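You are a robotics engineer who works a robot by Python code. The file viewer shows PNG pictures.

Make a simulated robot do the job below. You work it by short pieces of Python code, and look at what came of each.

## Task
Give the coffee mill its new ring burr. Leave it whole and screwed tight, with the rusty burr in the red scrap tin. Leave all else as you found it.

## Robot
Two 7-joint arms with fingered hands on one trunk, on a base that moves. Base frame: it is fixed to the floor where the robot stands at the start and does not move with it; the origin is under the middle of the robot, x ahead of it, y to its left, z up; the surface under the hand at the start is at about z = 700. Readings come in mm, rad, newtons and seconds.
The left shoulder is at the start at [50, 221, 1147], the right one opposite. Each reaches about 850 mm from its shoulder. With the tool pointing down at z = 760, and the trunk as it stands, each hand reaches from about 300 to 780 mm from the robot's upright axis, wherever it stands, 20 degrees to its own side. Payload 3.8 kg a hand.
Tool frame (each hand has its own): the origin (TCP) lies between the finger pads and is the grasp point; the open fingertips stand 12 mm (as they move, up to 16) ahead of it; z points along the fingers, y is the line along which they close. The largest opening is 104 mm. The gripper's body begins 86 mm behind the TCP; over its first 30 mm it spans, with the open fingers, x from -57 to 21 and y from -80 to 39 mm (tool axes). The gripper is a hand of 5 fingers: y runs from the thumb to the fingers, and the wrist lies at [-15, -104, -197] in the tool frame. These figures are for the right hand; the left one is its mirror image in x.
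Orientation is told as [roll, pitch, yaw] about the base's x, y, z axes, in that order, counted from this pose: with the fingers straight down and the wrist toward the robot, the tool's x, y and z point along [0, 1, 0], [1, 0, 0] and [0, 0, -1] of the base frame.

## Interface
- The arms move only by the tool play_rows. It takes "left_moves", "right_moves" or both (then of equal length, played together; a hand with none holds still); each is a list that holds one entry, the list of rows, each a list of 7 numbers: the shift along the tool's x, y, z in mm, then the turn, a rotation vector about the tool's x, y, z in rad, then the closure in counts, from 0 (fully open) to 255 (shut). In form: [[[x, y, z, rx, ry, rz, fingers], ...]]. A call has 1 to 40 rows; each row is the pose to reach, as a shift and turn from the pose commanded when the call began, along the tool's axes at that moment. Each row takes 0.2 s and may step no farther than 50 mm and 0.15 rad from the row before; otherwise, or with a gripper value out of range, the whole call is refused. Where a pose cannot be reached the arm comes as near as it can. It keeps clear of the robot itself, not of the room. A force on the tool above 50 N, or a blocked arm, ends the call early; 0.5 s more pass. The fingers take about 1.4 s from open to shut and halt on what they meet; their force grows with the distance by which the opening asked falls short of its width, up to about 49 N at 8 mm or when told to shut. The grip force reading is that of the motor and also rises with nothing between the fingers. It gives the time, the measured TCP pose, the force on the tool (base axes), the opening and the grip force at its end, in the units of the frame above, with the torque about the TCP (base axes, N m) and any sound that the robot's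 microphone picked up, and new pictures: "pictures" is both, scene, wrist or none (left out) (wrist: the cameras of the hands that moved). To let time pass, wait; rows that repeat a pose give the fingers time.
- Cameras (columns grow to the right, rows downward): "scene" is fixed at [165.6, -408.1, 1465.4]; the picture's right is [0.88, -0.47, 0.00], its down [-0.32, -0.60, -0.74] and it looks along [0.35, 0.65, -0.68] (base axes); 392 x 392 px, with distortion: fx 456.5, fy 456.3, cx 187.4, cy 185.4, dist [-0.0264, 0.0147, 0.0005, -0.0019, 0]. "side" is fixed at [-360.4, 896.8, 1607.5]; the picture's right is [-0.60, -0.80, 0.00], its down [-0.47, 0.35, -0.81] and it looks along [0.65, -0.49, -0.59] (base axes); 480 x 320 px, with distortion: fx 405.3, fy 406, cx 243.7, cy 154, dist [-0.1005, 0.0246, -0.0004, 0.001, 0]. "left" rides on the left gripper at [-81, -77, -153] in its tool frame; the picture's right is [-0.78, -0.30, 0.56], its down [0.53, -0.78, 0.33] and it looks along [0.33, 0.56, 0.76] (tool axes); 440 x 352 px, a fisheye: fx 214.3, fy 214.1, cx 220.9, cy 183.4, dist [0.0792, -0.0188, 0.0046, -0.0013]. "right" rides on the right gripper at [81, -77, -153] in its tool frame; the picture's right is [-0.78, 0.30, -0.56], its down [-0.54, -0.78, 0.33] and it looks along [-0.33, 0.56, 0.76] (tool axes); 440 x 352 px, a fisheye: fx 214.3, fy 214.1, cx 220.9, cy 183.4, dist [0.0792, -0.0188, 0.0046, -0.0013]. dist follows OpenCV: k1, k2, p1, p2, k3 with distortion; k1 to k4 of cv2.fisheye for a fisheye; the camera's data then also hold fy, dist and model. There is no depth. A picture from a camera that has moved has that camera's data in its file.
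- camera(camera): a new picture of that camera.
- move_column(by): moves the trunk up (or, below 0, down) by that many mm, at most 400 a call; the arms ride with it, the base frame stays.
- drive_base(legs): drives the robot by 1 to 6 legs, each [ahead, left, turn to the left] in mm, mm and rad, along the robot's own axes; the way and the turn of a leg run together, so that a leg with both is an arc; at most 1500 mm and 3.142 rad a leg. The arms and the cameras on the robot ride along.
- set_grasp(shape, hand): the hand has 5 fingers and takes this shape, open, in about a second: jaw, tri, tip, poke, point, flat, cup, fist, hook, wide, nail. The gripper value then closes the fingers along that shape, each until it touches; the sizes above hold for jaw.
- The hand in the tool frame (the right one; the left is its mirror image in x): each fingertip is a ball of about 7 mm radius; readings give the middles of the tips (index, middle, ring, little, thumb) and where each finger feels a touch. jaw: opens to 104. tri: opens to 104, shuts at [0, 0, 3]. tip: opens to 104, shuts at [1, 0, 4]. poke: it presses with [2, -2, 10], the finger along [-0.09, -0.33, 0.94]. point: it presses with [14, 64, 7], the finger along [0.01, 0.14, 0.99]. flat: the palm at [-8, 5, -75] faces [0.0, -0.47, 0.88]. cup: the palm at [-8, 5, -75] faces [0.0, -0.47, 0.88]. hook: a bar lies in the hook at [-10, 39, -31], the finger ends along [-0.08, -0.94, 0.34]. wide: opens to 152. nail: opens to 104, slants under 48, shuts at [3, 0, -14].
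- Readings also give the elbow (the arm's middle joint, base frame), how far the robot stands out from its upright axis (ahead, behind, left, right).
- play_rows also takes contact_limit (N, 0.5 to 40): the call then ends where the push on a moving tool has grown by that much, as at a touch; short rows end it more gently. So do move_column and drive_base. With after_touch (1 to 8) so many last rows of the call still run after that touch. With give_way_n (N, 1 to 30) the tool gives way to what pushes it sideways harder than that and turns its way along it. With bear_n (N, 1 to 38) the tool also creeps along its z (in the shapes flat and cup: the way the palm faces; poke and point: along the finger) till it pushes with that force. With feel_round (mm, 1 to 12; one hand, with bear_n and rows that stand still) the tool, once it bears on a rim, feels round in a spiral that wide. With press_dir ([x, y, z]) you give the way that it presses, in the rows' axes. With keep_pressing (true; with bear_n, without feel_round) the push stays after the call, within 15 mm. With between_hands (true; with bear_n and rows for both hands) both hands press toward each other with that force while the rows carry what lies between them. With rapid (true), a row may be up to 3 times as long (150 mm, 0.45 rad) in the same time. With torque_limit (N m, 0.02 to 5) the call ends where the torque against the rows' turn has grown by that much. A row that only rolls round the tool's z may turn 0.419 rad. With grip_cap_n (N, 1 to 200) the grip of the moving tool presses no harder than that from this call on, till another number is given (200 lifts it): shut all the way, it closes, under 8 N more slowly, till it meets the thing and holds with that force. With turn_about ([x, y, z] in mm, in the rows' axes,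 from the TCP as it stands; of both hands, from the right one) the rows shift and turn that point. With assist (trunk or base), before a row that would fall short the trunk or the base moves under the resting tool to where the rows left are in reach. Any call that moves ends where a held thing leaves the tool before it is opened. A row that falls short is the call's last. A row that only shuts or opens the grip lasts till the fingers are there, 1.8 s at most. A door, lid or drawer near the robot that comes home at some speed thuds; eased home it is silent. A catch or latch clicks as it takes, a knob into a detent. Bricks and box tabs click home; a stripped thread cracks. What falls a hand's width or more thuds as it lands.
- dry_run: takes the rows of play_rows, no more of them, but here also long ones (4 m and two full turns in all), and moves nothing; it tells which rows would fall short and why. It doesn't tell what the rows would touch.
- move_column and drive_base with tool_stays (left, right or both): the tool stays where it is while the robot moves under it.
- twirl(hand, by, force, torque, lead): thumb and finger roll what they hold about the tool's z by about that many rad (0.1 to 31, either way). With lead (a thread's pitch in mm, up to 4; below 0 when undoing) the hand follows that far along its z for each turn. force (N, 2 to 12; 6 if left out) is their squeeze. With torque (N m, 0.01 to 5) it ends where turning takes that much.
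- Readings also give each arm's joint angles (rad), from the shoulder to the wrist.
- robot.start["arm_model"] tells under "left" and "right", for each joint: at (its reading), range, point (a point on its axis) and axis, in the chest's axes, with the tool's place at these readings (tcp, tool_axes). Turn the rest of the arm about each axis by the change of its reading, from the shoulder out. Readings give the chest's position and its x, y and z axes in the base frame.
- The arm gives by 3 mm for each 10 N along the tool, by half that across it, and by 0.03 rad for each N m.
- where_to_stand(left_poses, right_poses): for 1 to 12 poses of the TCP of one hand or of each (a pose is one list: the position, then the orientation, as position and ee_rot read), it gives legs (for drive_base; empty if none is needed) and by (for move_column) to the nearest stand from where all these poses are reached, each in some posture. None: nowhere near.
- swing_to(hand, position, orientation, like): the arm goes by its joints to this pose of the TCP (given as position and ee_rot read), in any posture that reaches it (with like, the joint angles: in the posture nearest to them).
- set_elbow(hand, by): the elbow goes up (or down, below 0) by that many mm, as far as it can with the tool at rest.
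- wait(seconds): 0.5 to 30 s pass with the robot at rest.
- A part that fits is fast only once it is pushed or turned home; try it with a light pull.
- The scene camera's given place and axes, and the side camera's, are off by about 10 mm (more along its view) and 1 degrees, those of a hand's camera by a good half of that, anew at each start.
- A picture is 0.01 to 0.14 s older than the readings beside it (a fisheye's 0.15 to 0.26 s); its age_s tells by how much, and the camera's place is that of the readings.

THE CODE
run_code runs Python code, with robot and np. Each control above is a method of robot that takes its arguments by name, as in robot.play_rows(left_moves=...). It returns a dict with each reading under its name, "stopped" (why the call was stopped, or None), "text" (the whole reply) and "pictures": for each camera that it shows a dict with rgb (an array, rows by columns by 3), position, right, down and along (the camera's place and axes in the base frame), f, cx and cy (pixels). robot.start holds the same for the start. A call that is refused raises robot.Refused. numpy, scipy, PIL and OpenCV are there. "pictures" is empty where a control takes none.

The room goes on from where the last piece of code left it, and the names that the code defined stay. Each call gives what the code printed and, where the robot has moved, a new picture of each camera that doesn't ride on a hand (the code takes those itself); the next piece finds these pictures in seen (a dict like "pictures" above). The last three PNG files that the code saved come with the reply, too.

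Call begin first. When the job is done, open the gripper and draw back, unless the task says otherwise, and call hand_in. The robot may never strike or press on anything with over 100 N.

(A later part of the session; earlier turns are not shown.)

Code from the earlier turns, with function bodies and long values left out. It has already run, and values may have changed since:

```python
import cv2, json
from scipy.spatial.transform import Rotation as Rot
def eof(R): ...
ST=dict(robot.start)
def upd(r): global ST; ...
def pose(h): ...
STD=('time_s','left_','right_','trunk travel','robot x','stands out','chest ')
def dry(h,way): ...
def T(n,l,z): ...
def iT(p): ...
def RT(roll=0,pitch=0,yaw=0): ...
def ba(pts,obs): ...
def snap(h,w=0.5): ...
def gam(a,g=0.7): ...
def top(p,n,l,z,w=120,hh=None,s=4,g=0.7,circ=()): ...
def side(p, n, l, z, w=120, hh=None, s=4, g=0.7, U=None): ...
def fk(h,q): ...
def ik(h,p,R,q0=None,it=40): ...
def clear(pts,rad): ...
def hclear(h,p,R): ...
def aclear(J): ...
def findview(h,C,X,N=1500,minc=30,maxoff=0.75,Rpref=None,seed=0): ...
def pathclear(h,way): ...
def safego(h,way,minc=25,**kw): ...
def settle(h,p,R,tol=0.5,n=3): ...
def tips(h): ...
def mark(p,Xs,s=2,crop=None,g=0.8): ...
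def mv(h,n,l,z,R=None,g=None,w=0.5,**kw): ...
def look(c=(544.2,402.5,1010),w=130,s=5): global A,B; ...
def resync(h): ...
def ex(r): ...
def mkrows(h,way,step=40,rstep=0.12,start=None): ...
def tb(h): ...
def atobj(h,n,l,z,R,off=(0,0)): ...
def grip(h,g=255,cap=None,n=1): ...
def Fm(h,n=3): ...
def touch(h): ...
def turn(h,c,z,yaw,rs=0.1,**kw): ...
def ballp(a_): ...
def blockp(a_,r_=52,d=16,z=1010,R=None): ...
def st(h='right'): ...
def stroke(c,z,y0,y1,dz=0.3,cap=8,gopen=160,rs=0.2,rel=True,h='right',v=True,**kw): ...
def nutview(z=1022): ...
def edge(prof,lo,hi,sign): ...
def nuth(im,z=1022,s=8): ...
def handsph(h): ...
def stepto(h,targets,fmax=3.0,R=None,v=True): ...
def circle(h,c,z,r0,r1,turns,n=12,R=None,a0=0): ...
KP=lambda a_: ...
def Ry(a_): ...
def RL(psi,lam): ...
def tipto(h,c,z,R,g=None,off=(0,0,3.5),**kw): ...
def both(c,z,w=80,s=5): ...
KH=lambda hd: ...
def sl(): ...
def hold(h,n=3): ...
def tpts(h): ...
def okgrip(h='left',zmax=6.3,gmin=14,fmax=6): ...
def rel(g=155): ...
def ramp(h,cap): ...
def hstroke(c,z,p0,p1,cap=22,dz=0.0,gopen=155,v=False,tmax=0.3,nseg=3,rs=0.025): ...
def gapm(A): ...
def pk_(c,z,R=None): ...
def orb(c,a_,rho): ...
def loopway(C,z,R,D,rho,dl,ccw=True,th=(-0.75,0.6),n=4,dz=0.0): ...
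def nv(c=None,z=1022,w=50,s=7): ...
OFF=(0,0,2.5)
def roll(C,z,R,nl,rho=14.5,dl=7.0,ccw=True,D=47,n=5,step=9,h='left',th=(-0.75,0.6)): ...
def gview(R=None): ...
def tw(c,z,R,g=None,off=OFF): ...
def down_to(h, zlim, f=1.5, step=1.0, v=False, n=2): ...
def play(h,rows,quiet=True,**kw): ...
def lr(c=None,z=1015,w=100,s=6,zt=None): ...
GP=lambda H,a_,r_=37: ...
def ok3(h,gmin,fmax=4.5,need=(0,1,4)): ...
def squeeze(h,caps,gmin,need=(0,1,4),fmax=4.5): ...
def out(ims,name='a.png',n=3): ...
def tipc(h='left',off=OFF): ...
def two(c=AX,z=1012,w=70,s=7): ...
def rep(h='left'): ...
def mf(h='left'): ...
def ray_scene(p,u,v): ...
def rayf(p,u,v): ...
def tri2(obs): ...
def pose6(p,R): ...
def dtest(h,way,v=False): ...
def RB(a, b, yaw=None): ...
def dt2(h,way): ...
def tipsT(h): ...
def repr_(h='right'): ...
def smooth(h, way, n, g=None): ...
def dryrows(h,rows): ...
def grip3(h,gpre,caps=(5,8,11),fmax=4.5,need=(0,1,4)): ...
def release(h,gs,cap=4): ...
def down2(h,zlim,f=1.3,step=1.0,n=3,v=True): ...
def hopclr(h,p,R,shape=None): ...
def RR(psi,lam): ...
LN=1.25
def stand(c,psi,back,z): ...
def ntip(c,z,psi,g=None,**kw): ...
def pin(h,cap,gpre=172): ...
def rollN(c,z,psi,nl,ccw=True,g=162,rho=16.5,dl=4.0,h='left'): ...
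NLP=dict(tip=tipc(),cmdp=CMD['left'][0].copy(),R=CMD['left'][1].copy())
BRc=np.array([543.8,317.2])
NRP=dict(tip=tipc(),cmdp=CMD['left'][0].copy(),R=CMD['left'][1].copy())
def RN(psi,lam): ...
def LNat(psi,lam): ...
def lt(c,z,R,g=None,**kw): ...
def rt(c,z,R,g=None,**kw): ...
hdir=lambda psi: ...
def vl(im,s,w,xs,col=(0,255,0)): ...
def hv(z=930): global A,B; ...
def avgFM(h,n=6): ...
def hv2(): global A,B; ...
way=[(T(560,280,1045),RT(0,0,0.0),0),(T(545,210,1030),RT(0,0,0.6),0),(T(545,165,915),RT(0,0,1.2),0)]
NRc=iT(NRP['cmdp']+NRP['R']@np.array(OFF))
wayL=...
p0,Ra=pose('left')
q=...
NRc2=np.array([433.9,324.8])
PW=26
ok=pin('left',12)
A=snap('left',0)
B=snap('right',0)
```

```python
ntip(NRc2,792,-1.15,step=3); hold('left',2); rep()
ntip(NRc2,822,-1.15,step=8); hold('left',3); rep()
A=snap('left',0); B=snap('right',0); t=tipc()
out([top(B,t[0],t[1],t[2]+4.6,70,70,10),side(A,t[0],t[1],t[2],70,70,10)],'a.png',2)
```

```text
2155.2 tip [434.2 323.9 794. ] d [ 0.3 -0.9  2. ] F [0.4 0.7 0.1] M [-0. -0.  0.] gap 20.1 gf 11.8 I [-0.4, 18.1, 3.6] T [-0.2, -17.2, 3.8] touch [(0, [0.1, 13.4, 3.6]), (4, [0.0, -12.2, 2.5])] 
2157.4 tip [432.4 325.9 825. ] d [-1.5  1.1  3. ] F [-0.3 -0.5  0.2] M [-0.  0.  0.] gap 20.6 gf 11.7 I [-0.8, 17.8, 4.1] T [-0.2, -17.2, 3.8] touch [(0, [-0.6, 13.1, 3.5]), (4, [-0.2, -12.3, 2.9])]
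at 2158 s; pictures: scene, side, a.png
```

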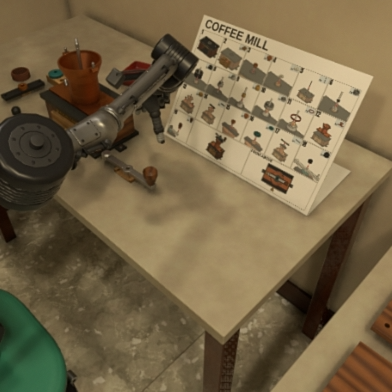

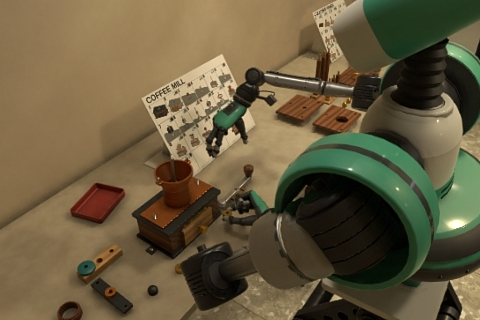

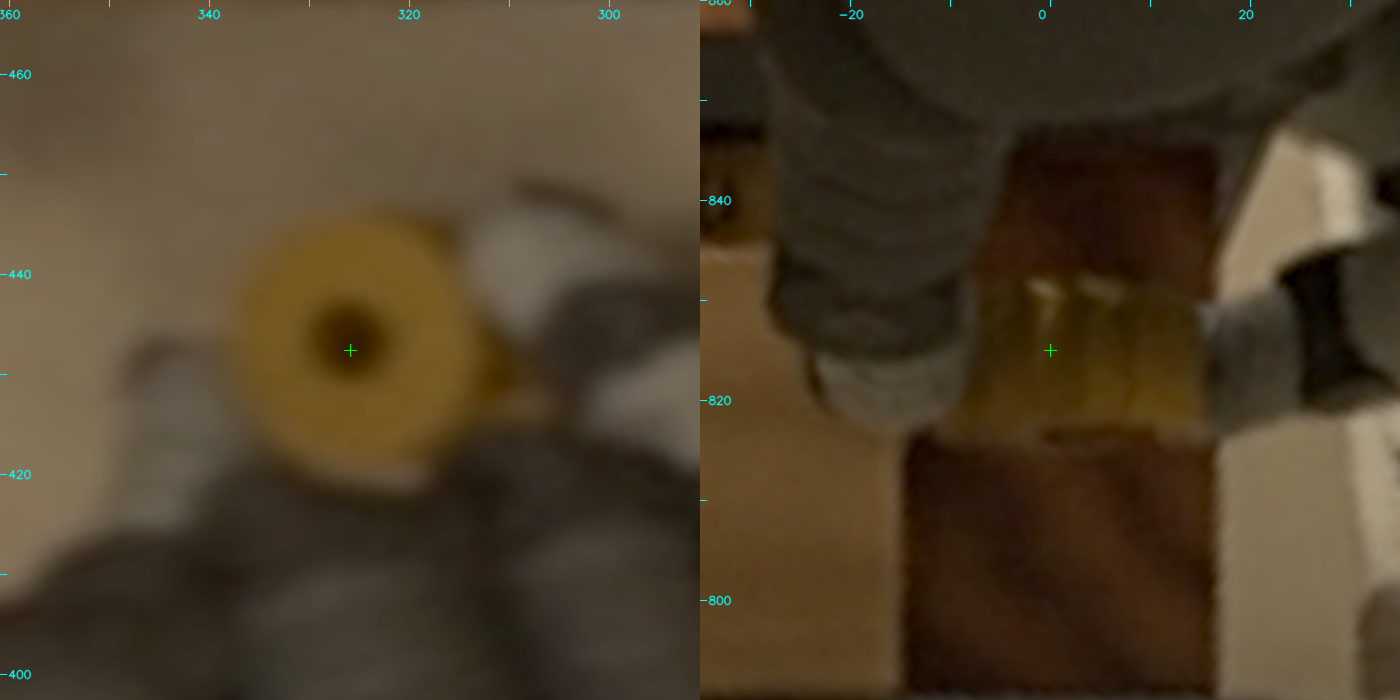

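```python
Rn=RL(-1.15,LN)
rows=smooth('left',[tw((432,320),900,Rn)[:2],tw((470,315),925,Rn)[:2],tw(BRc,915,Rn)[:2]],18); print(dryrows('left',rows))
play('left',rows,contact_limit=4); 
ntip(BRc,903.5,-1.15,step=4,contact_limit=2); hold('left',3); rep()
def nutv(c,z=897):
    global A,B
    A=snap('left',0); B=snap('right',0)
    out([vl(side(A,c[0],c[1],z,60,60,12),12,60,(-13,0,13)),vl(side(B,c[0],c[1],z,60,60,12),12,60,(-13,0,13))],'a.png',2)
nutv(BRc)
```

```text
every row is in reach
2170.1 tip [544.2 316.2 905.2] d [ 0.4 -0.9  1.7] F [-0.1  1.3  0.2] M [-0.  0.  0.] gap 21.7 gf 11.8 I [-0.8, 17.8, 4.1] T [1.1, -18.0, 2.1] touch [(0, [-0.2, 13.2, 4.1]), (4, [0.8, -12.8, 1.5])]
at 2170 s; pictures: scene, side, a.png
```

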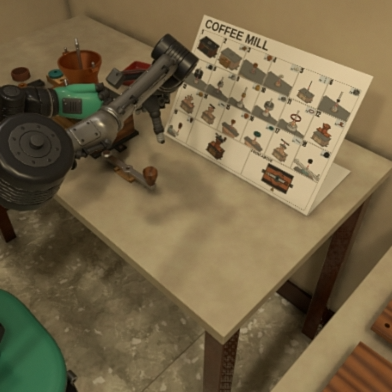

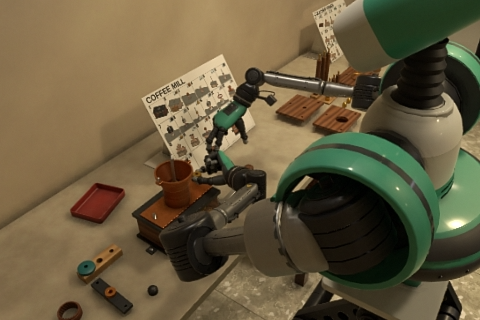

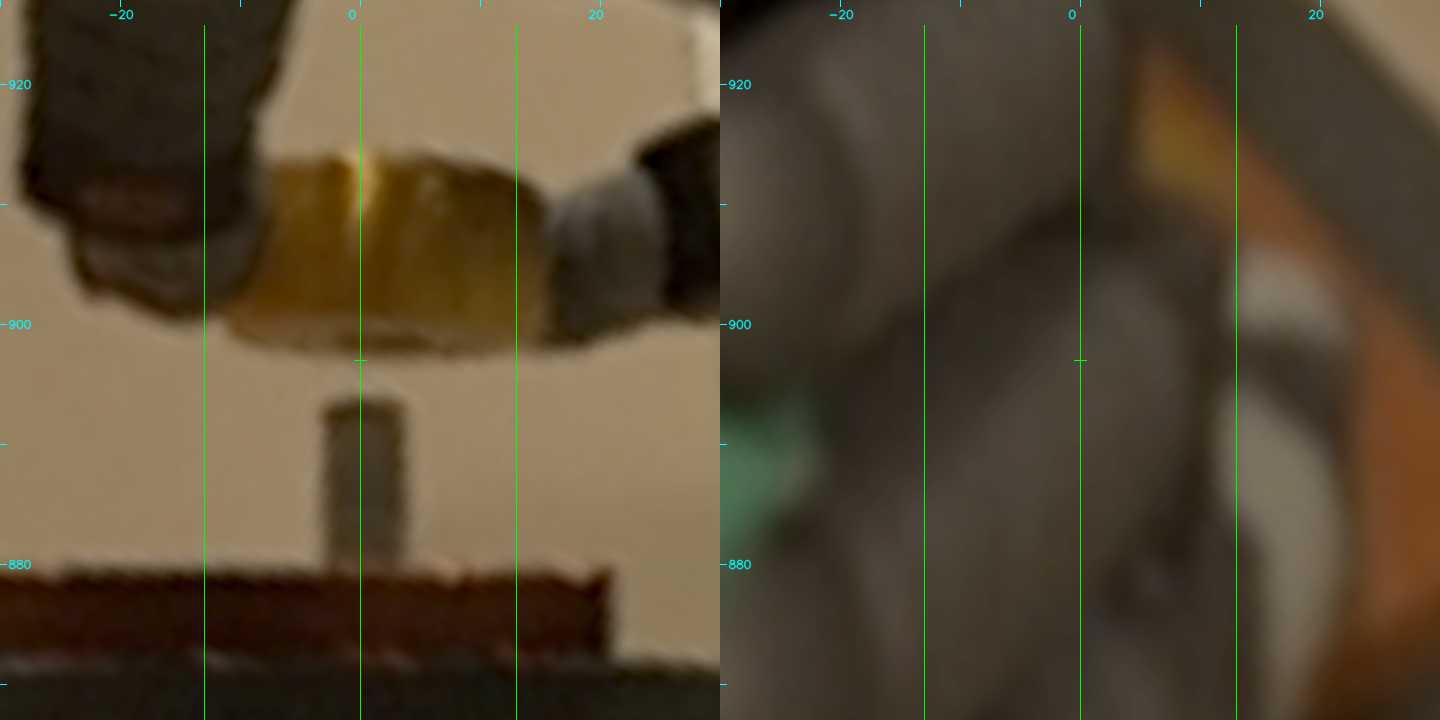

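```python
cR=np.array(BRc)+np.array([0,1.6]); ims=[]
for ps in (-0.85,-1.4,-1.15):
    ntip(cR,902,ps,rstep=0.08); hold('left',4); rep()
    A=snap('left',0); d=T(*BRc,0)-A['position']; d=iT(d); print(np.round(d[:2]/np.linalg.norm(d[:2]),2))
    ims.append(vl(side(A,*BRc,895,44,44,14),14,44,(0,)))
out(ims,'a.png',3)
```

```text
2174.4 tip [544.7 319.8 904.4] d [0.9 1.  2.4] F [ 0.7 -0.3 -0.6] M [ 0.  0. -0.] gap 21.7 gf 11.4 I [-0.8, 17.8, 4.1] T [0.9, -17.9, 2.2] touch [(0, [-0.5, 13.0, 3.1]), (4, [1.1, -13.1, 2.3])] 
[1.  0.3]
2177.9 tip [543.8 319.3 903.8] d [0.  0.5 1.8] F [-0.4  0.2 -0.1] M [-0.  0. -0.] gap 20.8 gf 11.7 I [-0.8, 17.8, 4.1] T [0.3, -18.8, 3.2] touch [(0, [0.3, 12.8, 4.5]), (4, [0.1, -12.5, 3.9])] 
[ 1.  -0.3]
2180.5 tip [543.6 319.1 903.4] d [-0.2  0.4  1.4] F [ 0.4  0.5 -0.5] M [0. 0. 0.] gap 20.8 gf 11.9 I [-0.8, 16.5, 4.2] T [0.3, -18.8, 3.2] touch [(0, [-0.3, 13.8, 4.0]), (4, [-0.5, -13.2, 2.0])] 
[ 1. -0.]
at 2181 s; pictures: scene, side, a.png
```

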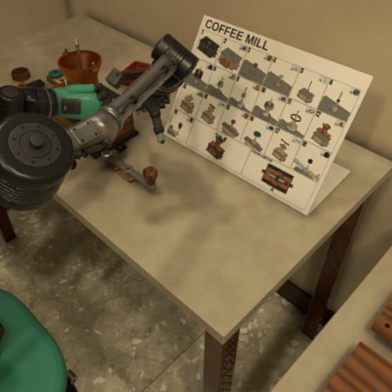

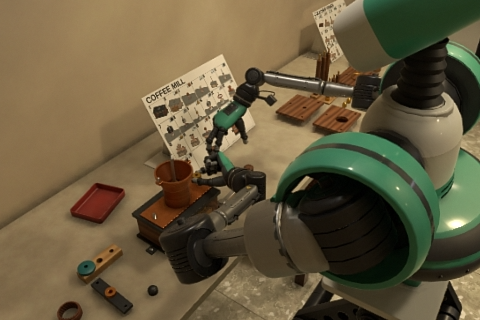

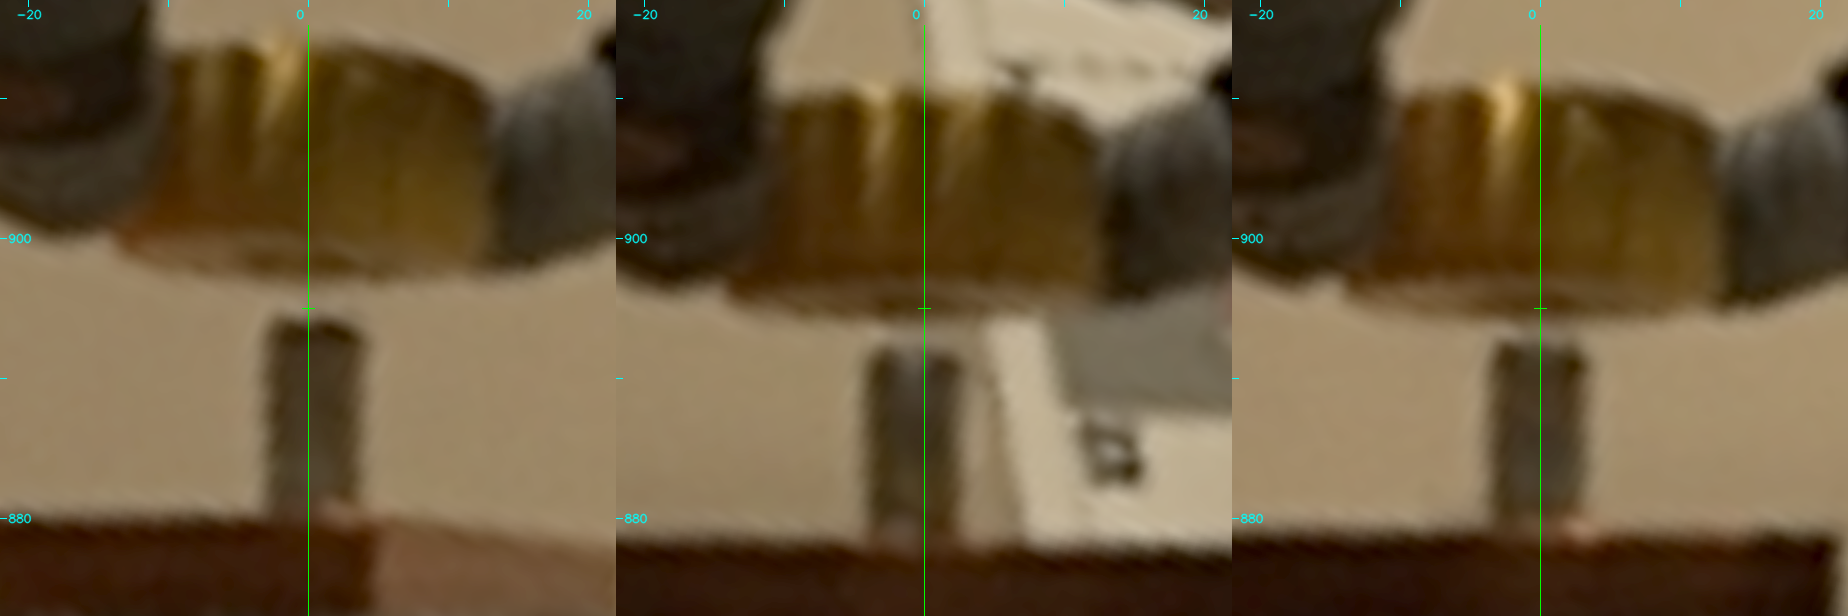

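```python
cR=cR+np.array([0.9,-0.4])
ntip(cR,901.5,-1.15)
t=down2('left',886,f=0.9,step=1.2,n=2); rep()
A=snap('left',0); out([vl(side(A,*BRc,890,50,50,14),14,50,(0,))],'a.png')
```

```text
touch: cmd z 886.7 F [-1.6 -0.5  0.8] F0 -0.34 [(893.2, -0.43), (892.2, -0.03), (891.2, -0.31), (891.0, -0.71), (890.7, 0.78)]
2194.0 tip [545.5 317.5 889.9] d [ 0.8 -0.9  4. ] F [-1.8  0.9  1. ] M [-0.  0. -0.] gap 20.6 gf 11.8 I [-0.8, 16.5, 4.2] T [0.3, -18.8, 3.2] touch [(0, [0.4, 12.7, 3.1]), (4, [0.0, -12.8, 2.9])]
at 2194 s; pictures: scene, side, a.png
```

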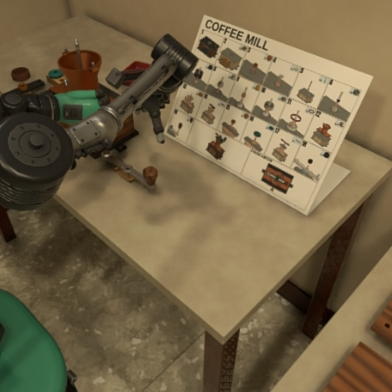

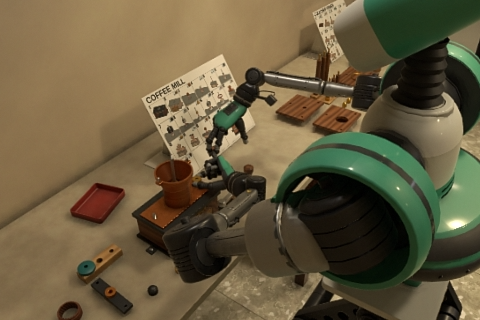

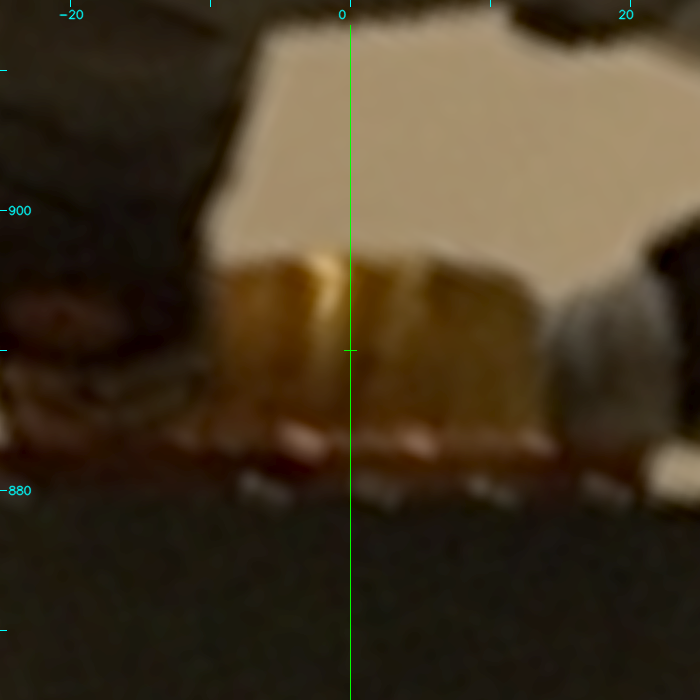

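```python
ntip(cR-np.array([0.7,0.3]),887,-1.15)
release('left',[178,162],cap=4); rep()
cR=np.array([543.9,317.6])
def nutz(c,z=888):
    global A,B
    B=snap('right',0)
    return side(B,c[0],c[1],z,50,50,12)
def peek(c,psi=-1.15,zt=905):
    ntip(c,zt,psi,162,step=8); hold('left',3); A=snap('left',0); return vl(side(A,c[0],c[1],888,44,40,14),14,44,(0,))
i0=peek(cR)
ntip(cR,887,-1.15,162,step=8); hold('left',2)
ok=rollN(cR,887,-1.15,6,ccw=False); rep()
ntip(cR,887,-1.15,162)
i1=peek(cR)
out([i0,i1],'a.png')
```

```text
2199.9 tip [545.5 317.2 890.3] d [ 1.5 -0.9  3.3] F [0.3 0.  0.9] M [0. 0. 0.] gap 35.9 gf 0.1 I [-0.3, 26.1, 3.5] T [0.0, -26.7, 2.6] touch [] 
2226.9 tip [532.2 311.7 890. ] d [ 1.3 -0.1  2.7] F [ 0.3 -0.6 -1.4] M [-0. -0. -0.] gap 36.0 gf 0.0 I [-0.1, 24.0, 4.3] T [0.5, -26.7, 3.1] touch []
at 2229 s; pictures: scene, side, a.png
```

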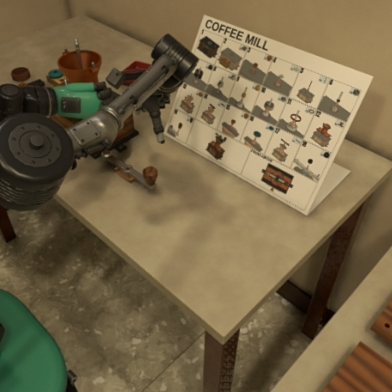

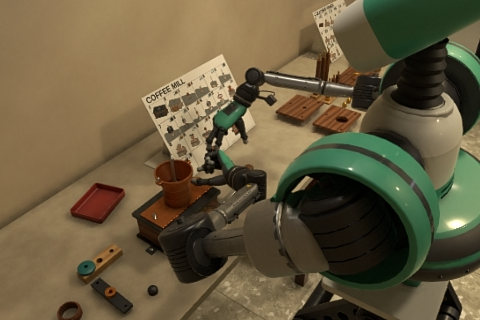

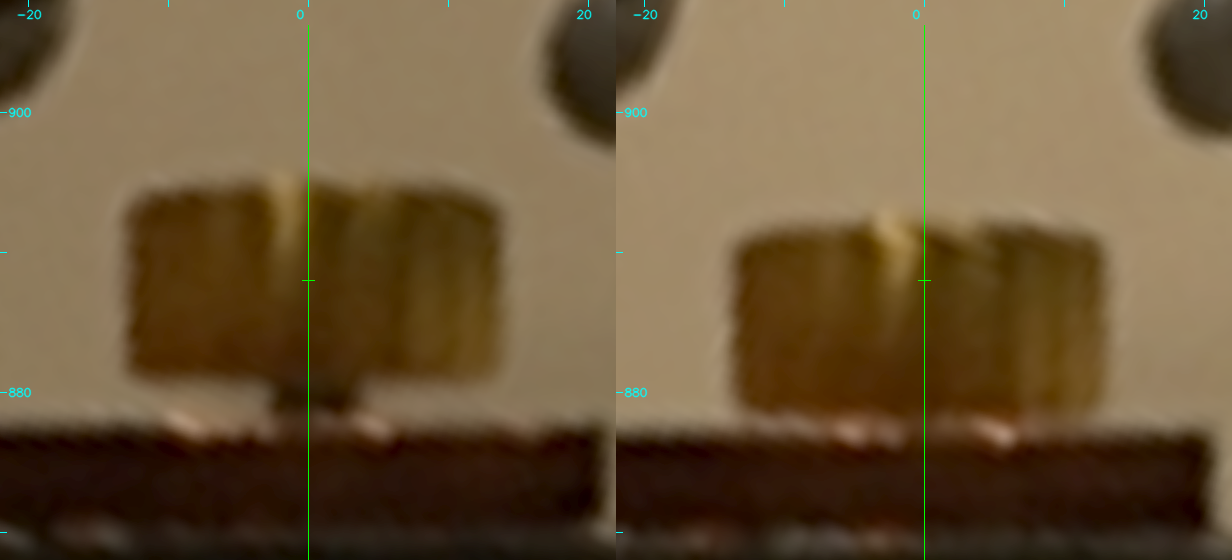

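```python
ntip(cR,886,-1.15,162,step=8); hold('left',2)
ok=rollN(cR,886,-1.15,5,ccw=False); rep()
ntip(cR,886,-1.15,162)
i2=peek(cR)
ntip(cR,885.5,-1.15,162,step=8); hold('left',2)
ok=rollN(cR,885.5,-1.15,3,ccw=False); rep()
ntip(cR,886,-1.15,162)
i3=peek(cR)
out([i1,i2,i3],'a.png')
```

```text
2252.5 tip [531.3 310.8 887.8] d [ 0.4 -1.   1.5] F [0.8 0.3 0.2] M [ 0. -0.  0.] gap 35.3 gf 0.1 I [0.0, 24.7, 3.9] T [1.1, -27.1, 3.2] touch [] 
2268.8 tip [531.7 311.9 888.4] d [0.7 0.1 2.6] F [ 0.5  0.6 -0.2] M [0. 0. 0.] gap 36.4 gf 0.1 I [-0.8, 24.3, 3.2] T [-0.5, -27.4, 3.4] touch []
at 2271 s; pictures: scene, side, a.png
```

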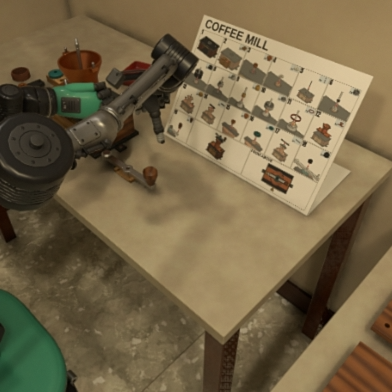

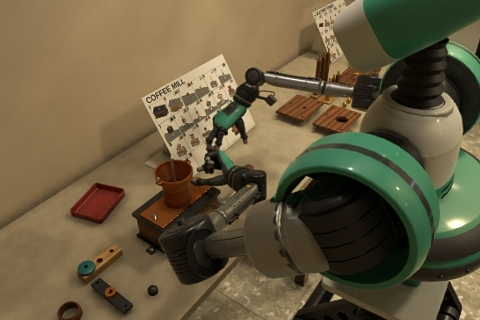

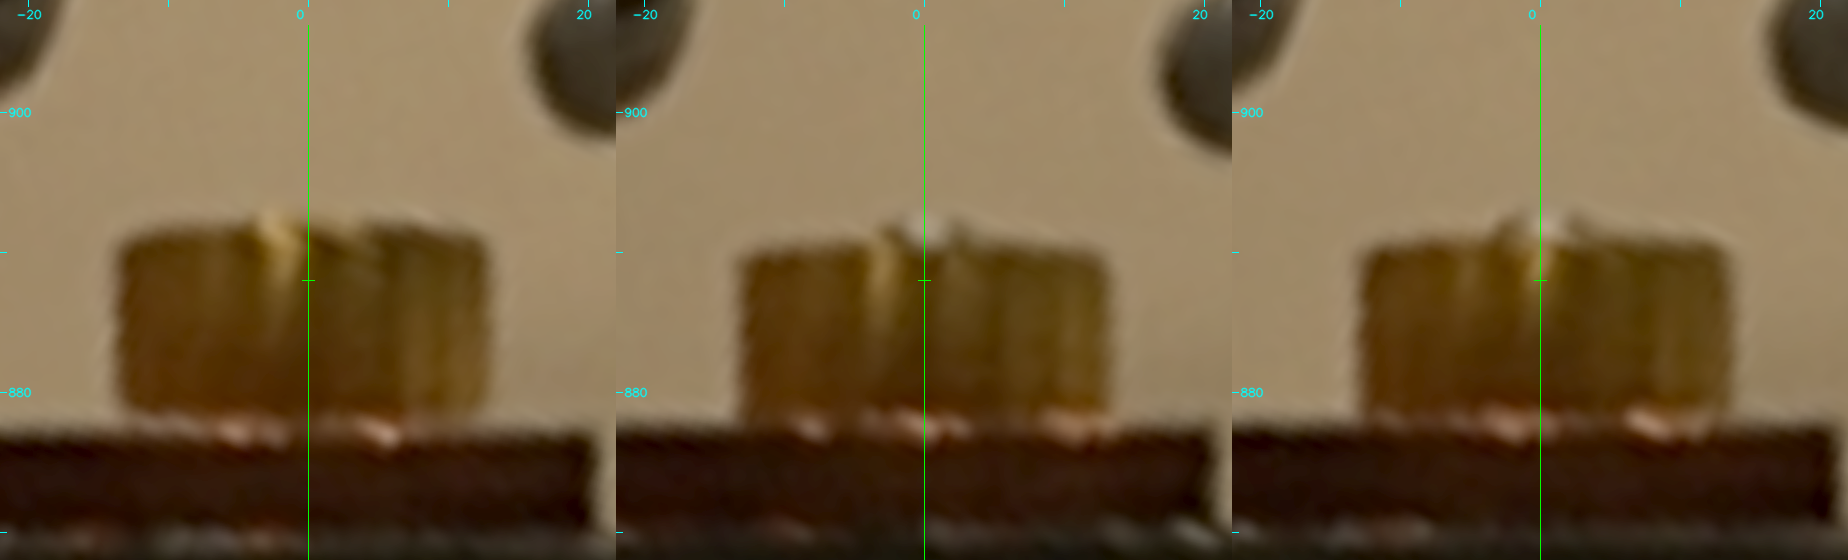

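```python
def mz(h='left',n=3):
    v=[]
    for i in range(n):
        hold(h,1); v.append(ST[h+'_moment'][2])
    return float(np.mean(v))
def tstroke(c,z,p0,p1,cap=20,dp=0.07,tmax=0.2,gopen=162,lam=None,rel=True):
    lam=lam or LN; h='left'
    lt(c,z,RL(p0,lam),gopen,rstep=0.08); hold(h,2)
    if not pin(h,cap): 
        release(h,[178,gopen],cap=4); return None
    m0=mz(); print('start Mz',round(m0,3),end=' '); rep()
    n=int(round(abs(p1-p0)/dp)); m=m0
    for k in range(1,n+1):
        ps=p0+(p1-p0)*k/n
        lt(c,z,RL(ps,lam),rstep=0.035); m=mz(n=2); t=tpts(h)
        print(round(ps,2),'Mz',round(m,3),'F',np.round(iT(ST['left_ft_force']),1),t[0],t[4],ST.get('stopped') or '')
        if abs(m)>tmax or t[0] is None or t[4] is None or ST.get('stopped') or t[0][1]-t[4][1]<PW-6: break
    if rel: release(h,[178,gopen],cap=4)
    return m
m=tstroke(cR,885.0,-0.85,-1.41,cap=20,tmax=0.2)
```

```text
start Mz 0.06 2281.4 tip [543.8 318.5 888.4] d [-0.1  0.9  3.4] F [ 1.7 -0.   1.6] M [-0.  -0.1  0.1] gap 21.2 gf 19.7 I [-2.7, 16.8, 3.6] T [-1.1, -16.6, 3.1] touch [(0, [-3.9, 14.2, 4.1]), (4, [-1.7, -13.0, 3.3])] 
-0.92 Mz 0.075 F [ 0.4 -0.2  3.7] [-3.1, 12.4, 3.7] [-0.7, -12.9, 2.7] 
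-0.99 Mz 0.115 F [-1.6  1.7  1.5] [-1.7, 13.8, 2.7] [-1.0, -12.6, 3.5] 
-1.06 Mz 0.135 F [-0.5  1.   1.1] [-0.3, 14.2, 3.4] [-0.9, -13.0, 2.8] 
-1.13 Mz 0.145 F [-1.9  1.4  2.1] [-1.8, 14.5, 2.8] [-0.9, -13.2, 4.4] 
-1.2 Mz 0.165 F [-0.7  2.4  1.2] [-1.2, 14.0, 3.2] [-0.6, -13.3, 3.8] 
-1.27 Mz 0.19 F [-0.6  2.9  1.4] [-0.6, 13.8, 2.7] [-1.5, -14.0, 4.9] 
-1.34 Mz 0.19 F [1.  0.4 0.2] [0.3, 14.4, 3.0] [0.0, -12.1, 4.5] 
-1.41 Mz 0.21 F [-0.5  2.3 -0.1] [-1.0, 13.4, 2.8] [-0.8, -13.2, 4.4]
at 2297 s; pictures: scene, side
```

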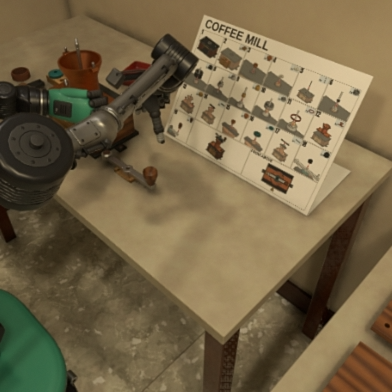

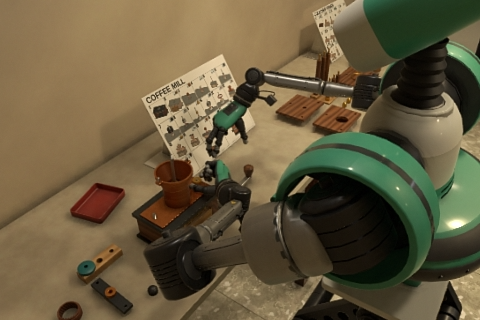

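```python
m=tstroke(cR,885.5,-0.9,-1.39,cap=24,tmax=0.27)
```

```text
start Mz -0.037 2307.8 tip [545.1 318.6 887.6] d [1.2 1.  2.1] F [ 3.2 -0.5  0.3] M [-0.   0.  -0.1] gap 18.2 gf 23.6 I [0.4, 16.2, 3.8] T [0.3, -17.6, 2.5] touch [(0, [0.4, 13.1, 2.8]), (4, [-1.0, -12.7, 1.3])] 
-0.97 Mz 0.03 F [4.9 0.4 0.3] [-0.9, 13.0, 2.6] [-0.8, -12.9, 1.8] 
-1.04 Mz 0.115 F [ 6.5  1.2 -0.2] [-1.1, 13.2, 2.2] [-1.2, -12.9, 1.4] 
-1.11 Mz 0.17 F [ 6.3  1.  -0.1] [-1.0, 14.6, 1.8] [-0.6, -11.3, 2.4] 
-1.18 Mz 0.245 F [6.  1.7 0.1] [-1.0, 13.6, 1.7] [-1.3, -12.2, 2.2] 
-1.25 Mz 0.265 F [ 6.7  0.2 -0.8] [-0.8, 13.1, 1.7] [-0.7, -12.7, 2.0] 
-1.32 Mz 0.08 F [10.9 -0.7 -0.1] [-1.5, 14.1, 1.6] [-0.5, -12.0, -1.0] 
-1.39 Mz 0.105 F [12.3 -2.   0.1] [-0.9, 14.1, 0.3] [-0.6, -10.7, -2.3]
at 2323 s; pictures: scene, side
```

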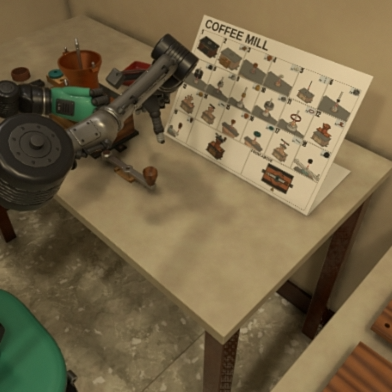

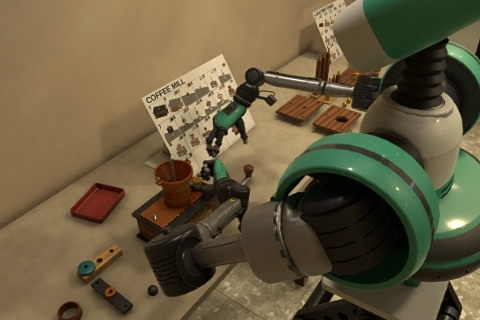

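```python
print(STD); print([k for k in ST.keys()])
m=tstroke(cR+np.array([0.8,0.3]),885.5,-0.95,-1.23,cap=20,tmax=0.16)
i4=peek(cR); out([i3,i4],'a.png')
```

```text
('time_s', 'left_', 'right_', 'trunk travel', 'robot x', 'stands out', 'chest ')
['stopped', 'text', 'time_s', 'left_position', 'left_ee_rot', 'left_ft_force', 'left_moment', 'left_finger_gap', 'left_grip_force', 'left_shape', 'left_fingertips', 'left_joint angles', 'left_elbow', 'right_position', 'right_ee_rot', 'right_ft_force', 'right_moment', 'right_finger_gap', 'right_grip_force', 'right_shape', 'right_fingertips', 'right_joint angles', 'right_elbow', 'trunk travel left (down, up)', 'robot x, y, heading', 'stands out', 'chest position', 'chest axes', 'pictures', 'arm_model', "left joints allow a turn about the tool's z of", "right joints allow a turn about the tool's z of", 'left_mean force', 'right_mean force', 'fingers rolled', 'strokes', 'right_touch', 'left_touch', 'stopped in row 1 (right hand)', 'stopped in row 1 (left hand)', 'right hand out of reach, approached as far as the arm can', 'stopped in row 3 (left hand)', 'stopped in row 4 (left hand)', 'heard', 'stopped in row 11 (right hand)']
start Mz -0.03 2334.2 tip [545.2 317.9 888.8] d [0.5 0.  3.3] F [1.7 1.4 1.5] M [-0.1 -0.  -0. ] gap 19.1 gf 19.5 I [-1.2, 15.7, 4.2] T [-0.2, -18.5, 4.2] touch [(0, [-0.8, 12.8, 2.9]), (4, [-1.4, -13.4, 3.0])] 
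-1.02 Mz 0.055 F [2.8 1.8 1. ] [-0.9, 12.3, 2.7] [-0.6, -13.4, 1.9] 
-1.09 Mz 0.075 F [3.3 1.6 1.5] [0.2, 14.0, 3.0] [-0.8, -11.7, 0.6] 
-1.16 Mz 0.115 F [4.4 3.6 2.4] [-3.4, 14.3, 3.0] [-2.0, -11.3, 2.0] 
-1.23 Mz 0.205 F [6.3 2.6 0.8] [-1.2, 14.4, 1.1] [-1.5, -12.5, 3.0]
at 2352 s; pictures: scene, side, a.png
```

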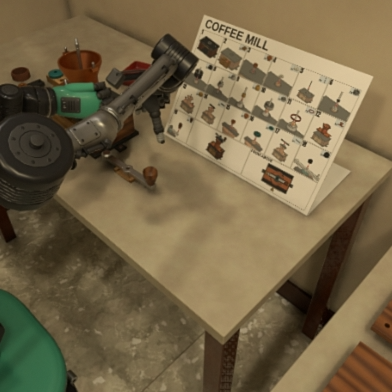

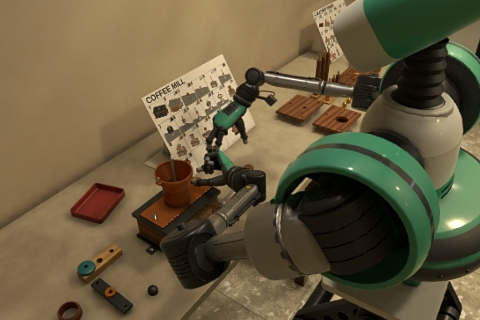

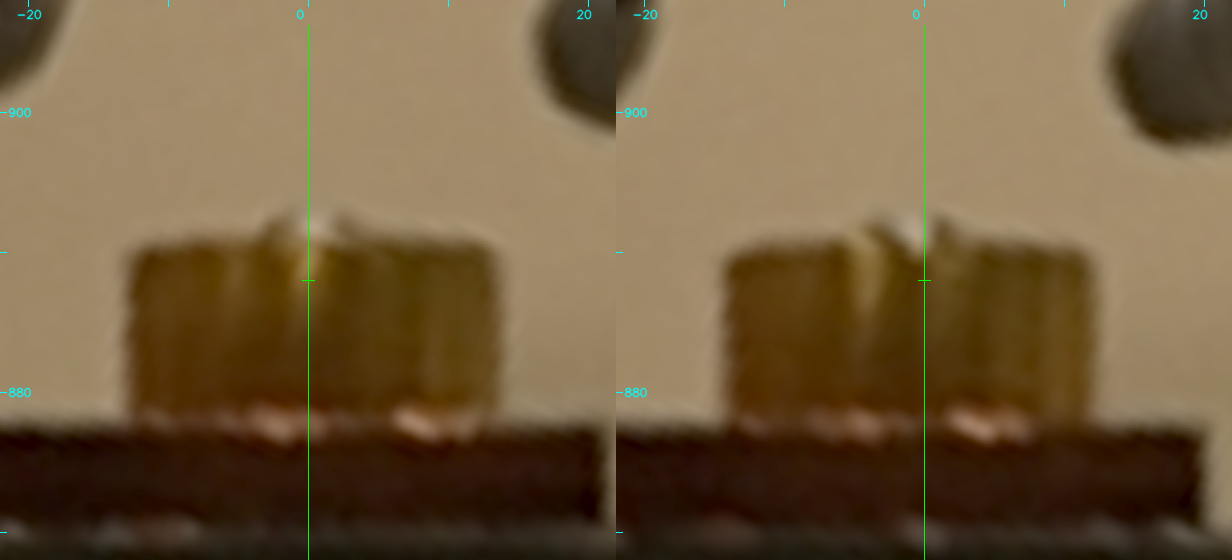

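```python
wayL=[tw((530,311),925,RL(-1.15,LN),150),tw((430,300),950,RL(-1.15,LN),150),tw((400,450),1000,RL(-1.3,LN),150)]
r=safego('left',wayL,minc=-20,step=25); hold('left',2)
print(ST['left_joint angles'])
NLc=iT(NLP['cmdp']+NLP['R']@np.array(OFF)); print(NLc)
wayL=[tw((400,560),1020,RL(-1.7,LN),150),tw((440,600),1020,RL(-2.2,LN),150),stand(NLc[:2],-1.87,30,900)+(150,),stand(NLc[:2],-1.87,30,830)+(150,)]
pathclear('left',wayL); dry('left',wayL)
q=ST['left_joint angles']; p0,Ra=pose('left')
for i,row in enumerate(mkrows('left',wayL,25,0.1)):
    p=p0+Ra@row[:3]; R=Ra@Rot.from_rotvec(row[3:6]).as_matrix(); q,e,J=ik('left',p,R,q)
    if i%2==0: print(np.round(iT(p)),np.round(q,2).tolist(),round(e,3))
```

```text
clear hand -9 hop arm 113 hop ikerr 0.001
[1.03, 0.892, -1.805, 2.419, -0.548, -1.208, 0.26]
[437. 522. 786.]
clear hand 37 table arm 192 table ikerr 0.603
every row is in reach
left fingertips at the last pose, as now bent (base frame): [[230.0, 603.0, 830.0], [183.0, 634.0, 854.0], [180.0, 637.0, 872.0], [178.0, 638.0, 886.0], [228.0, 660.0, 831.0]]
[ 397.  472. 1005.] [1.07, 1.05, -1.83, 2.46, -0.59, -1.02, 0.3] 0.001
[ 397.  517. 1013.] [1.09, 1.36, -1.81, 2.46, -0.77, -0.58, 0.47] 0.023
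[ 397.  561. 1021.] [1.12, 1.6, -1.76, 2.43, -1.44, -0.23, 1.15] 0.001
[ 411.  575. 1021.] [1.07, 1.61, -1.63, 2.28, -2.75, -0.28, 2.47] 0.0
[ 424.  589. 1021.] [-0.59, 1.73, 0.02, 2.11, -2.81, -0.55, 2.59] 0.002
[ 438.  602. 1021.] [-0.81, 1.89, 0.21, 1.91, -2.8, -0.82, 2.61] 0.0
[427. 579. 981.] [-1.06, 1.86, 0.37, 1.99, -2.65, -0.64, 2.39] 0.001
[416. 556. 941.] [-1.1, 2.3, 0.1, 2.03, -1.79, -0.88, 1.72] 0.001
[406. 532. 901.] [-1.1, 2.52, 0.01, 2.14, -1.42, -1.03, 1.49] 0.419
[406. 532. 854.] [-1.1, 2.13, 0.2, 2.11, -1.64, -0.62, 1.44] 0.356
at 2359 s; pictures: scene, side
```

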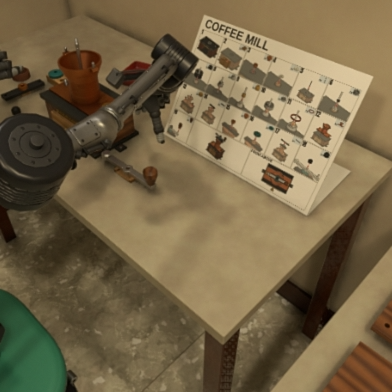

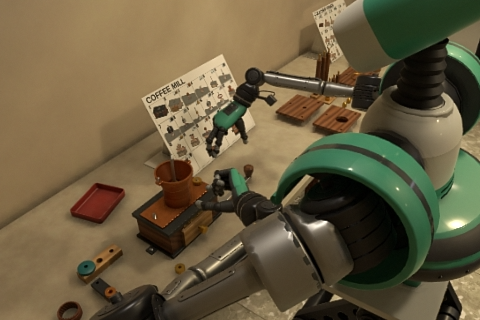

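```python
r=safego('left',[tw((420,520),1030,RL(-1.35,LN),150)],minc=10,step=25); hold('left',2)
q0=np.array(ST['left_joint angles']); print(q0)
pg,Rg,_=tw((490,590),1020,RL(-2.2,1.2))
q1,e,J=ik('left',pg,Rg,[1.5,1.3,-1.9,1.8,-0.1,0.8,-0.1]); print(np.round(q1,2).tolist(),e)
for s in np.linspace(0,1,9):
    o=fk('left',q0+(np.array(q1)-q0)*s); print(np.round(iT(o[0])),hclear('left',o[0],o[1]))
```

```text
clear hand 62 hop arm 255 hop ikerr 0.044
[ 1.1  1.3 -1.8  2.5 -0.5 -0.9  0.3]
[1.51, 1.3, -1.91, 1.75, -0.11, 0.79, -0.08] 2.142100254024505e-05
[ 418.  521. 1032.] (np.float64(62.045804196379294), 'hop')
[ 434.  518. 1011.] (np.float64(43.71109344062618), 'hop')
[449. 519. 994.] (np.float64(29.39146333188996), 'hop')
[460. 524. 982.] (np.float64(22.743959300492513), 'hop')
[470. 532. 976.] (np.float64(18.24784911868592), 'hop')
[478. 543. 977.] (np.float64(21.6596734131667), 'hop')
[484. 557. 985.] (np.float64(34.800425138855594), 'hop')
[ 487.  573. 1000.] (np.float64(54.38014649254728), 'hop')
[ 488.  591. 1021.] (np.float64(82.29737536075045), 'hop')
at 2363 s; pictures: scene, side
```

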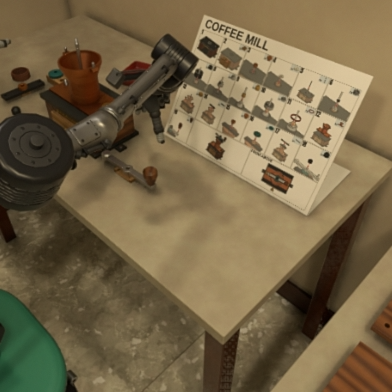

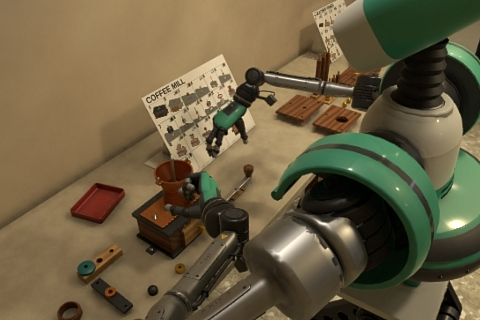

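```python
r=safego('left',[tw((440,600),1050,RL(-1.25,LN),150)],minc=10,step=25); hold('left',2)
q0=np.array(ST['left_joint angles']); print(q0.round(2).tolist())
pg,Rg,_=tw((480,630),1040,RL(-2.2,1.2))
q1,e,J=ik('left',pg,Rg,[1.5,1.3,-1.9,1.8,-0.1,0.8,-0.1]); print(np.round(q1,2).tolist(),e)
cl=[]
for s in np.linspace(0,1,9):
    o=fk('left',q0+(np.array(q1)-q0)*s); cl.append(hclear('left',o[0],o[1])[0]); print(np.round(iT(o[0])),round(cl[-1]))
if min(cl)>50:
    r=upd(robot.swing_to(hand='left',position=list(map(float,pg)),orientation=list(map(float,eof(Rg))),like=list(map(float,q1)))); resync('left'); print(r['stopped'],ST['left_joint angles']); rep()
    wayL=[tw((440,580),960,RL(-2.0,LN),150),stand(NLc[:2],-1.87,30,880)+(150,),stand(NLc[:2],-1.87,30,830)+(150,)]
    pathclear('left',wayL); dry('left',wayL)
```

```text
clear hand 62 hop arm 260 hop ikerr 0.052
NOT MOVED left hand would fall short: row 1, 2 (row 1: joint 4 at its end (1 is at the shoulder); short by 11.0 mm and 0.017 rad; another posture of the arm reaches the last pose; with assist the robot looks for a place from which the rows are in reach)
left fingertips at the last pose, as now bent (base frame): [[254.0, 686.0, 1050.0], [197.0, 684.0, 1074.0], [193.0, 685.0, 1093.0], [191.0, 685.0, 1106.0], [219.0, 731.0, 1051.0]]
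[1.11, 1.26, -1.76, 2.51, -0.52, -0.87, 0.32]
[1.56, 1.4, -1.91, 1.74, -0.16, 0.9, -0.03] 0.0002996360769730458
[ 418.  521. 1032.] 62
[ 436.  521. 1013.] 43
[452. 526. 999.] 28
[464. 536. 989.] 22
[474. 550. 985.] 26
[480. 566. 989.] 40
[ 483.  586. 1000.] 63
[ 482.  607. 1017.] 91
[ 478.  631. 1041.] 127
at 2366 s; pictures: scene, side
```

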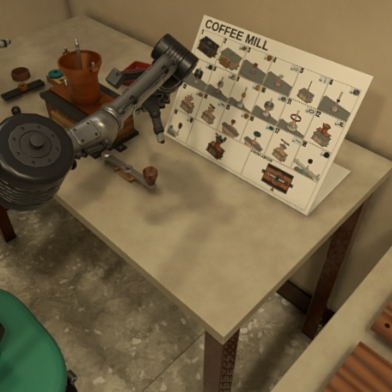

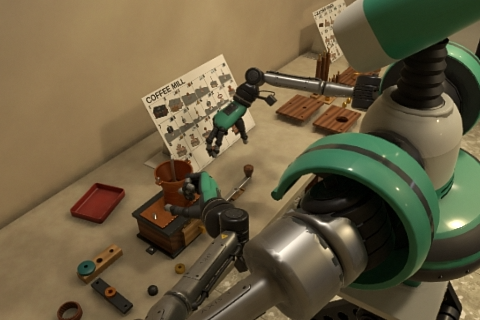

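```python
r=safego('left',[tw((455,560),1030,RL(-1.35,LN),150),tw((480,630),1040,RL(-1.3,LN),150)],minc=10,step=25); hold('left',2)
q0=np.array(ST['left_joint angles']); print(q0.round(2).tolist())
pg,Rg,_=tw((480,630),1040,RL(-2.2,1.2))
q1,e,J=ik('left',pg,Rg,[1.5,1.3,-1.9,1.8,-0.1,0.8,-0.1]); print(np.round(q1,2).tolist(),e)
cl=[]
for s in np.linspace(0,1,9):
    o=fk('left',q0+(np.array(q1)-q0)*s); cl.append(hclear('left',o[0],o[1])[0]); print(np.round(iT(o[0])),round(cl[-1]))
if min(cl)>50:
    r=upd(robot.swing_to(hand='left',position=list(map(float,pg)),orientation=list(map(float,eof(Rg))),like=list(map(float,q1)))); resync('left'); print(r['stopped'],ST['left_joint angles']); rep()
    wayL=[tw((440,580),960,RL(-2.0,LN),150),stand(NLc[:2],-1.87,30,880)+(150,),stand(NLc[:2],-1.87,30,830)+(150,)]
    pathclear('left',wayL); dry('left',wayL)
```

```text
clear hand 49 hop arm 257 hop ikerr 0.018
[1.16, 1.52, -1.64, 2.34, -0.55, -0.48, 0.49]
[1.56, 1.4, -1.91, 1.74, -0.16, 0.9, -0.03] 0.00029701304647134326
[ 478.  631. 1043.] 107
[ 485.  627. 1027.] 96
[ 489.  624. 1015.] 92
[ 491.  622. 1008.] 91
[ 491.  621. 1004.] 90
[ 490.  621. 1006.] 92
[ 487.  623. 1013.] 98
[ 483.  626. 1025.] 110
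[ 478.  631. 1041.] 127
None [1.452, 1.4, -1.792, 1.733, -0.187, 0.902, -0.014]
2372.4 tip [ 480.3  630.1 1039.8] d [0. 0. 0.] F [ 0.5 -0.5  0.6] M [0. 0. 0.] gap 38.4 gf 0.0 I [0.1, 27.6, 4.6] T [-0.5, -28.6, 2.3] touch [] 
clear hand 37 table arm 101 table ikerr 0.0
every row is in reach
left fingertips at the last pose, as now bent (base frame): [[229.0, 601.0, 830.0], [182.0, 633.0, 854.0], [180.0, 636.0, 873.0], [178.0, 637.0, 886.0], [227.0, 658.0, 831.0]]
at 2373 s; pictures: scene, side
```

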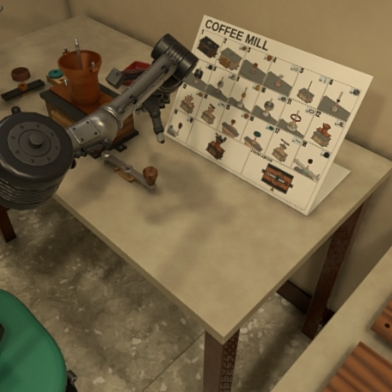

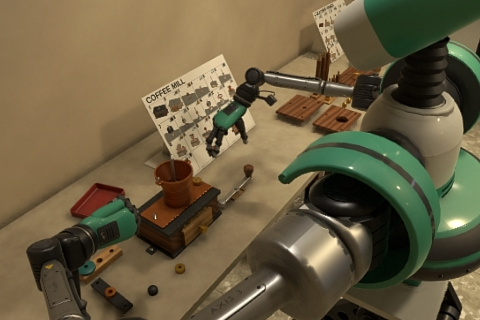

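```python
r=safego('left',wayL,minc=15,step=30)
way=[(T(470,200,960),RT(0,0,1.2),0),(T(420,330,960),RT(0,0,1.1),0),(T(415,390,900),RT(0,0,1.0),0)]
r=safego('right',way,minc=10,step=30)
hold('left',3); rep(); print(ST['left_joint angles'])
r=ntip(NLc[:2]+np.array([1.0,0.5]),808,-1.87,150,step=10,contact_limit=3); hold('left',3); rep()
A=snap('left',0); B=snap('right',0); print(iT(A['position']),iT(B['position']))
out([top(B,438,523,tipc()[2],100,100,7),top(B,438,523,792.5,100,100,7),side(A,438,523,795,100,70,7),gam(cv2.resize(B['rgb'],None,fx=1.6,fy=1.6),0.7)],'a.png',2)
```

```text
clear hand 37 table arm 101 table ikerr 0.0
clear hand -5 hop arm 118 hop ikerr 0.0
NOT MOVED
2378.0 tip [407.2 530.9 832.9] d [-1.1  0.1  2.9] F [-0.5 -0.2 -0.1] M [0.  0.  0.1] gap 38.4 gf 0.1 I [0.1, 27.6, 4.6] T [-0.5, -28.6, 2.3] touch [] 
[0.689, 1.126, -1.641, 1.801, 0.857, 0.471, -1.393]
2380.9 tip [436.4 521.4 808.6] d [-1.6 -1.1  0.6] F [ 0.5 -0.3  0.3] M [-0. -0.  0.] gap 38.4 gf 0.1 I [0.1, 27.6, 4.6] T [-0.5, -28.6, 2.3] touch [] 
[296.4 650.2 775.7] [ 437.2  126.7 1064.8]
at 2381 s; pictures: scene, side, a.png
```

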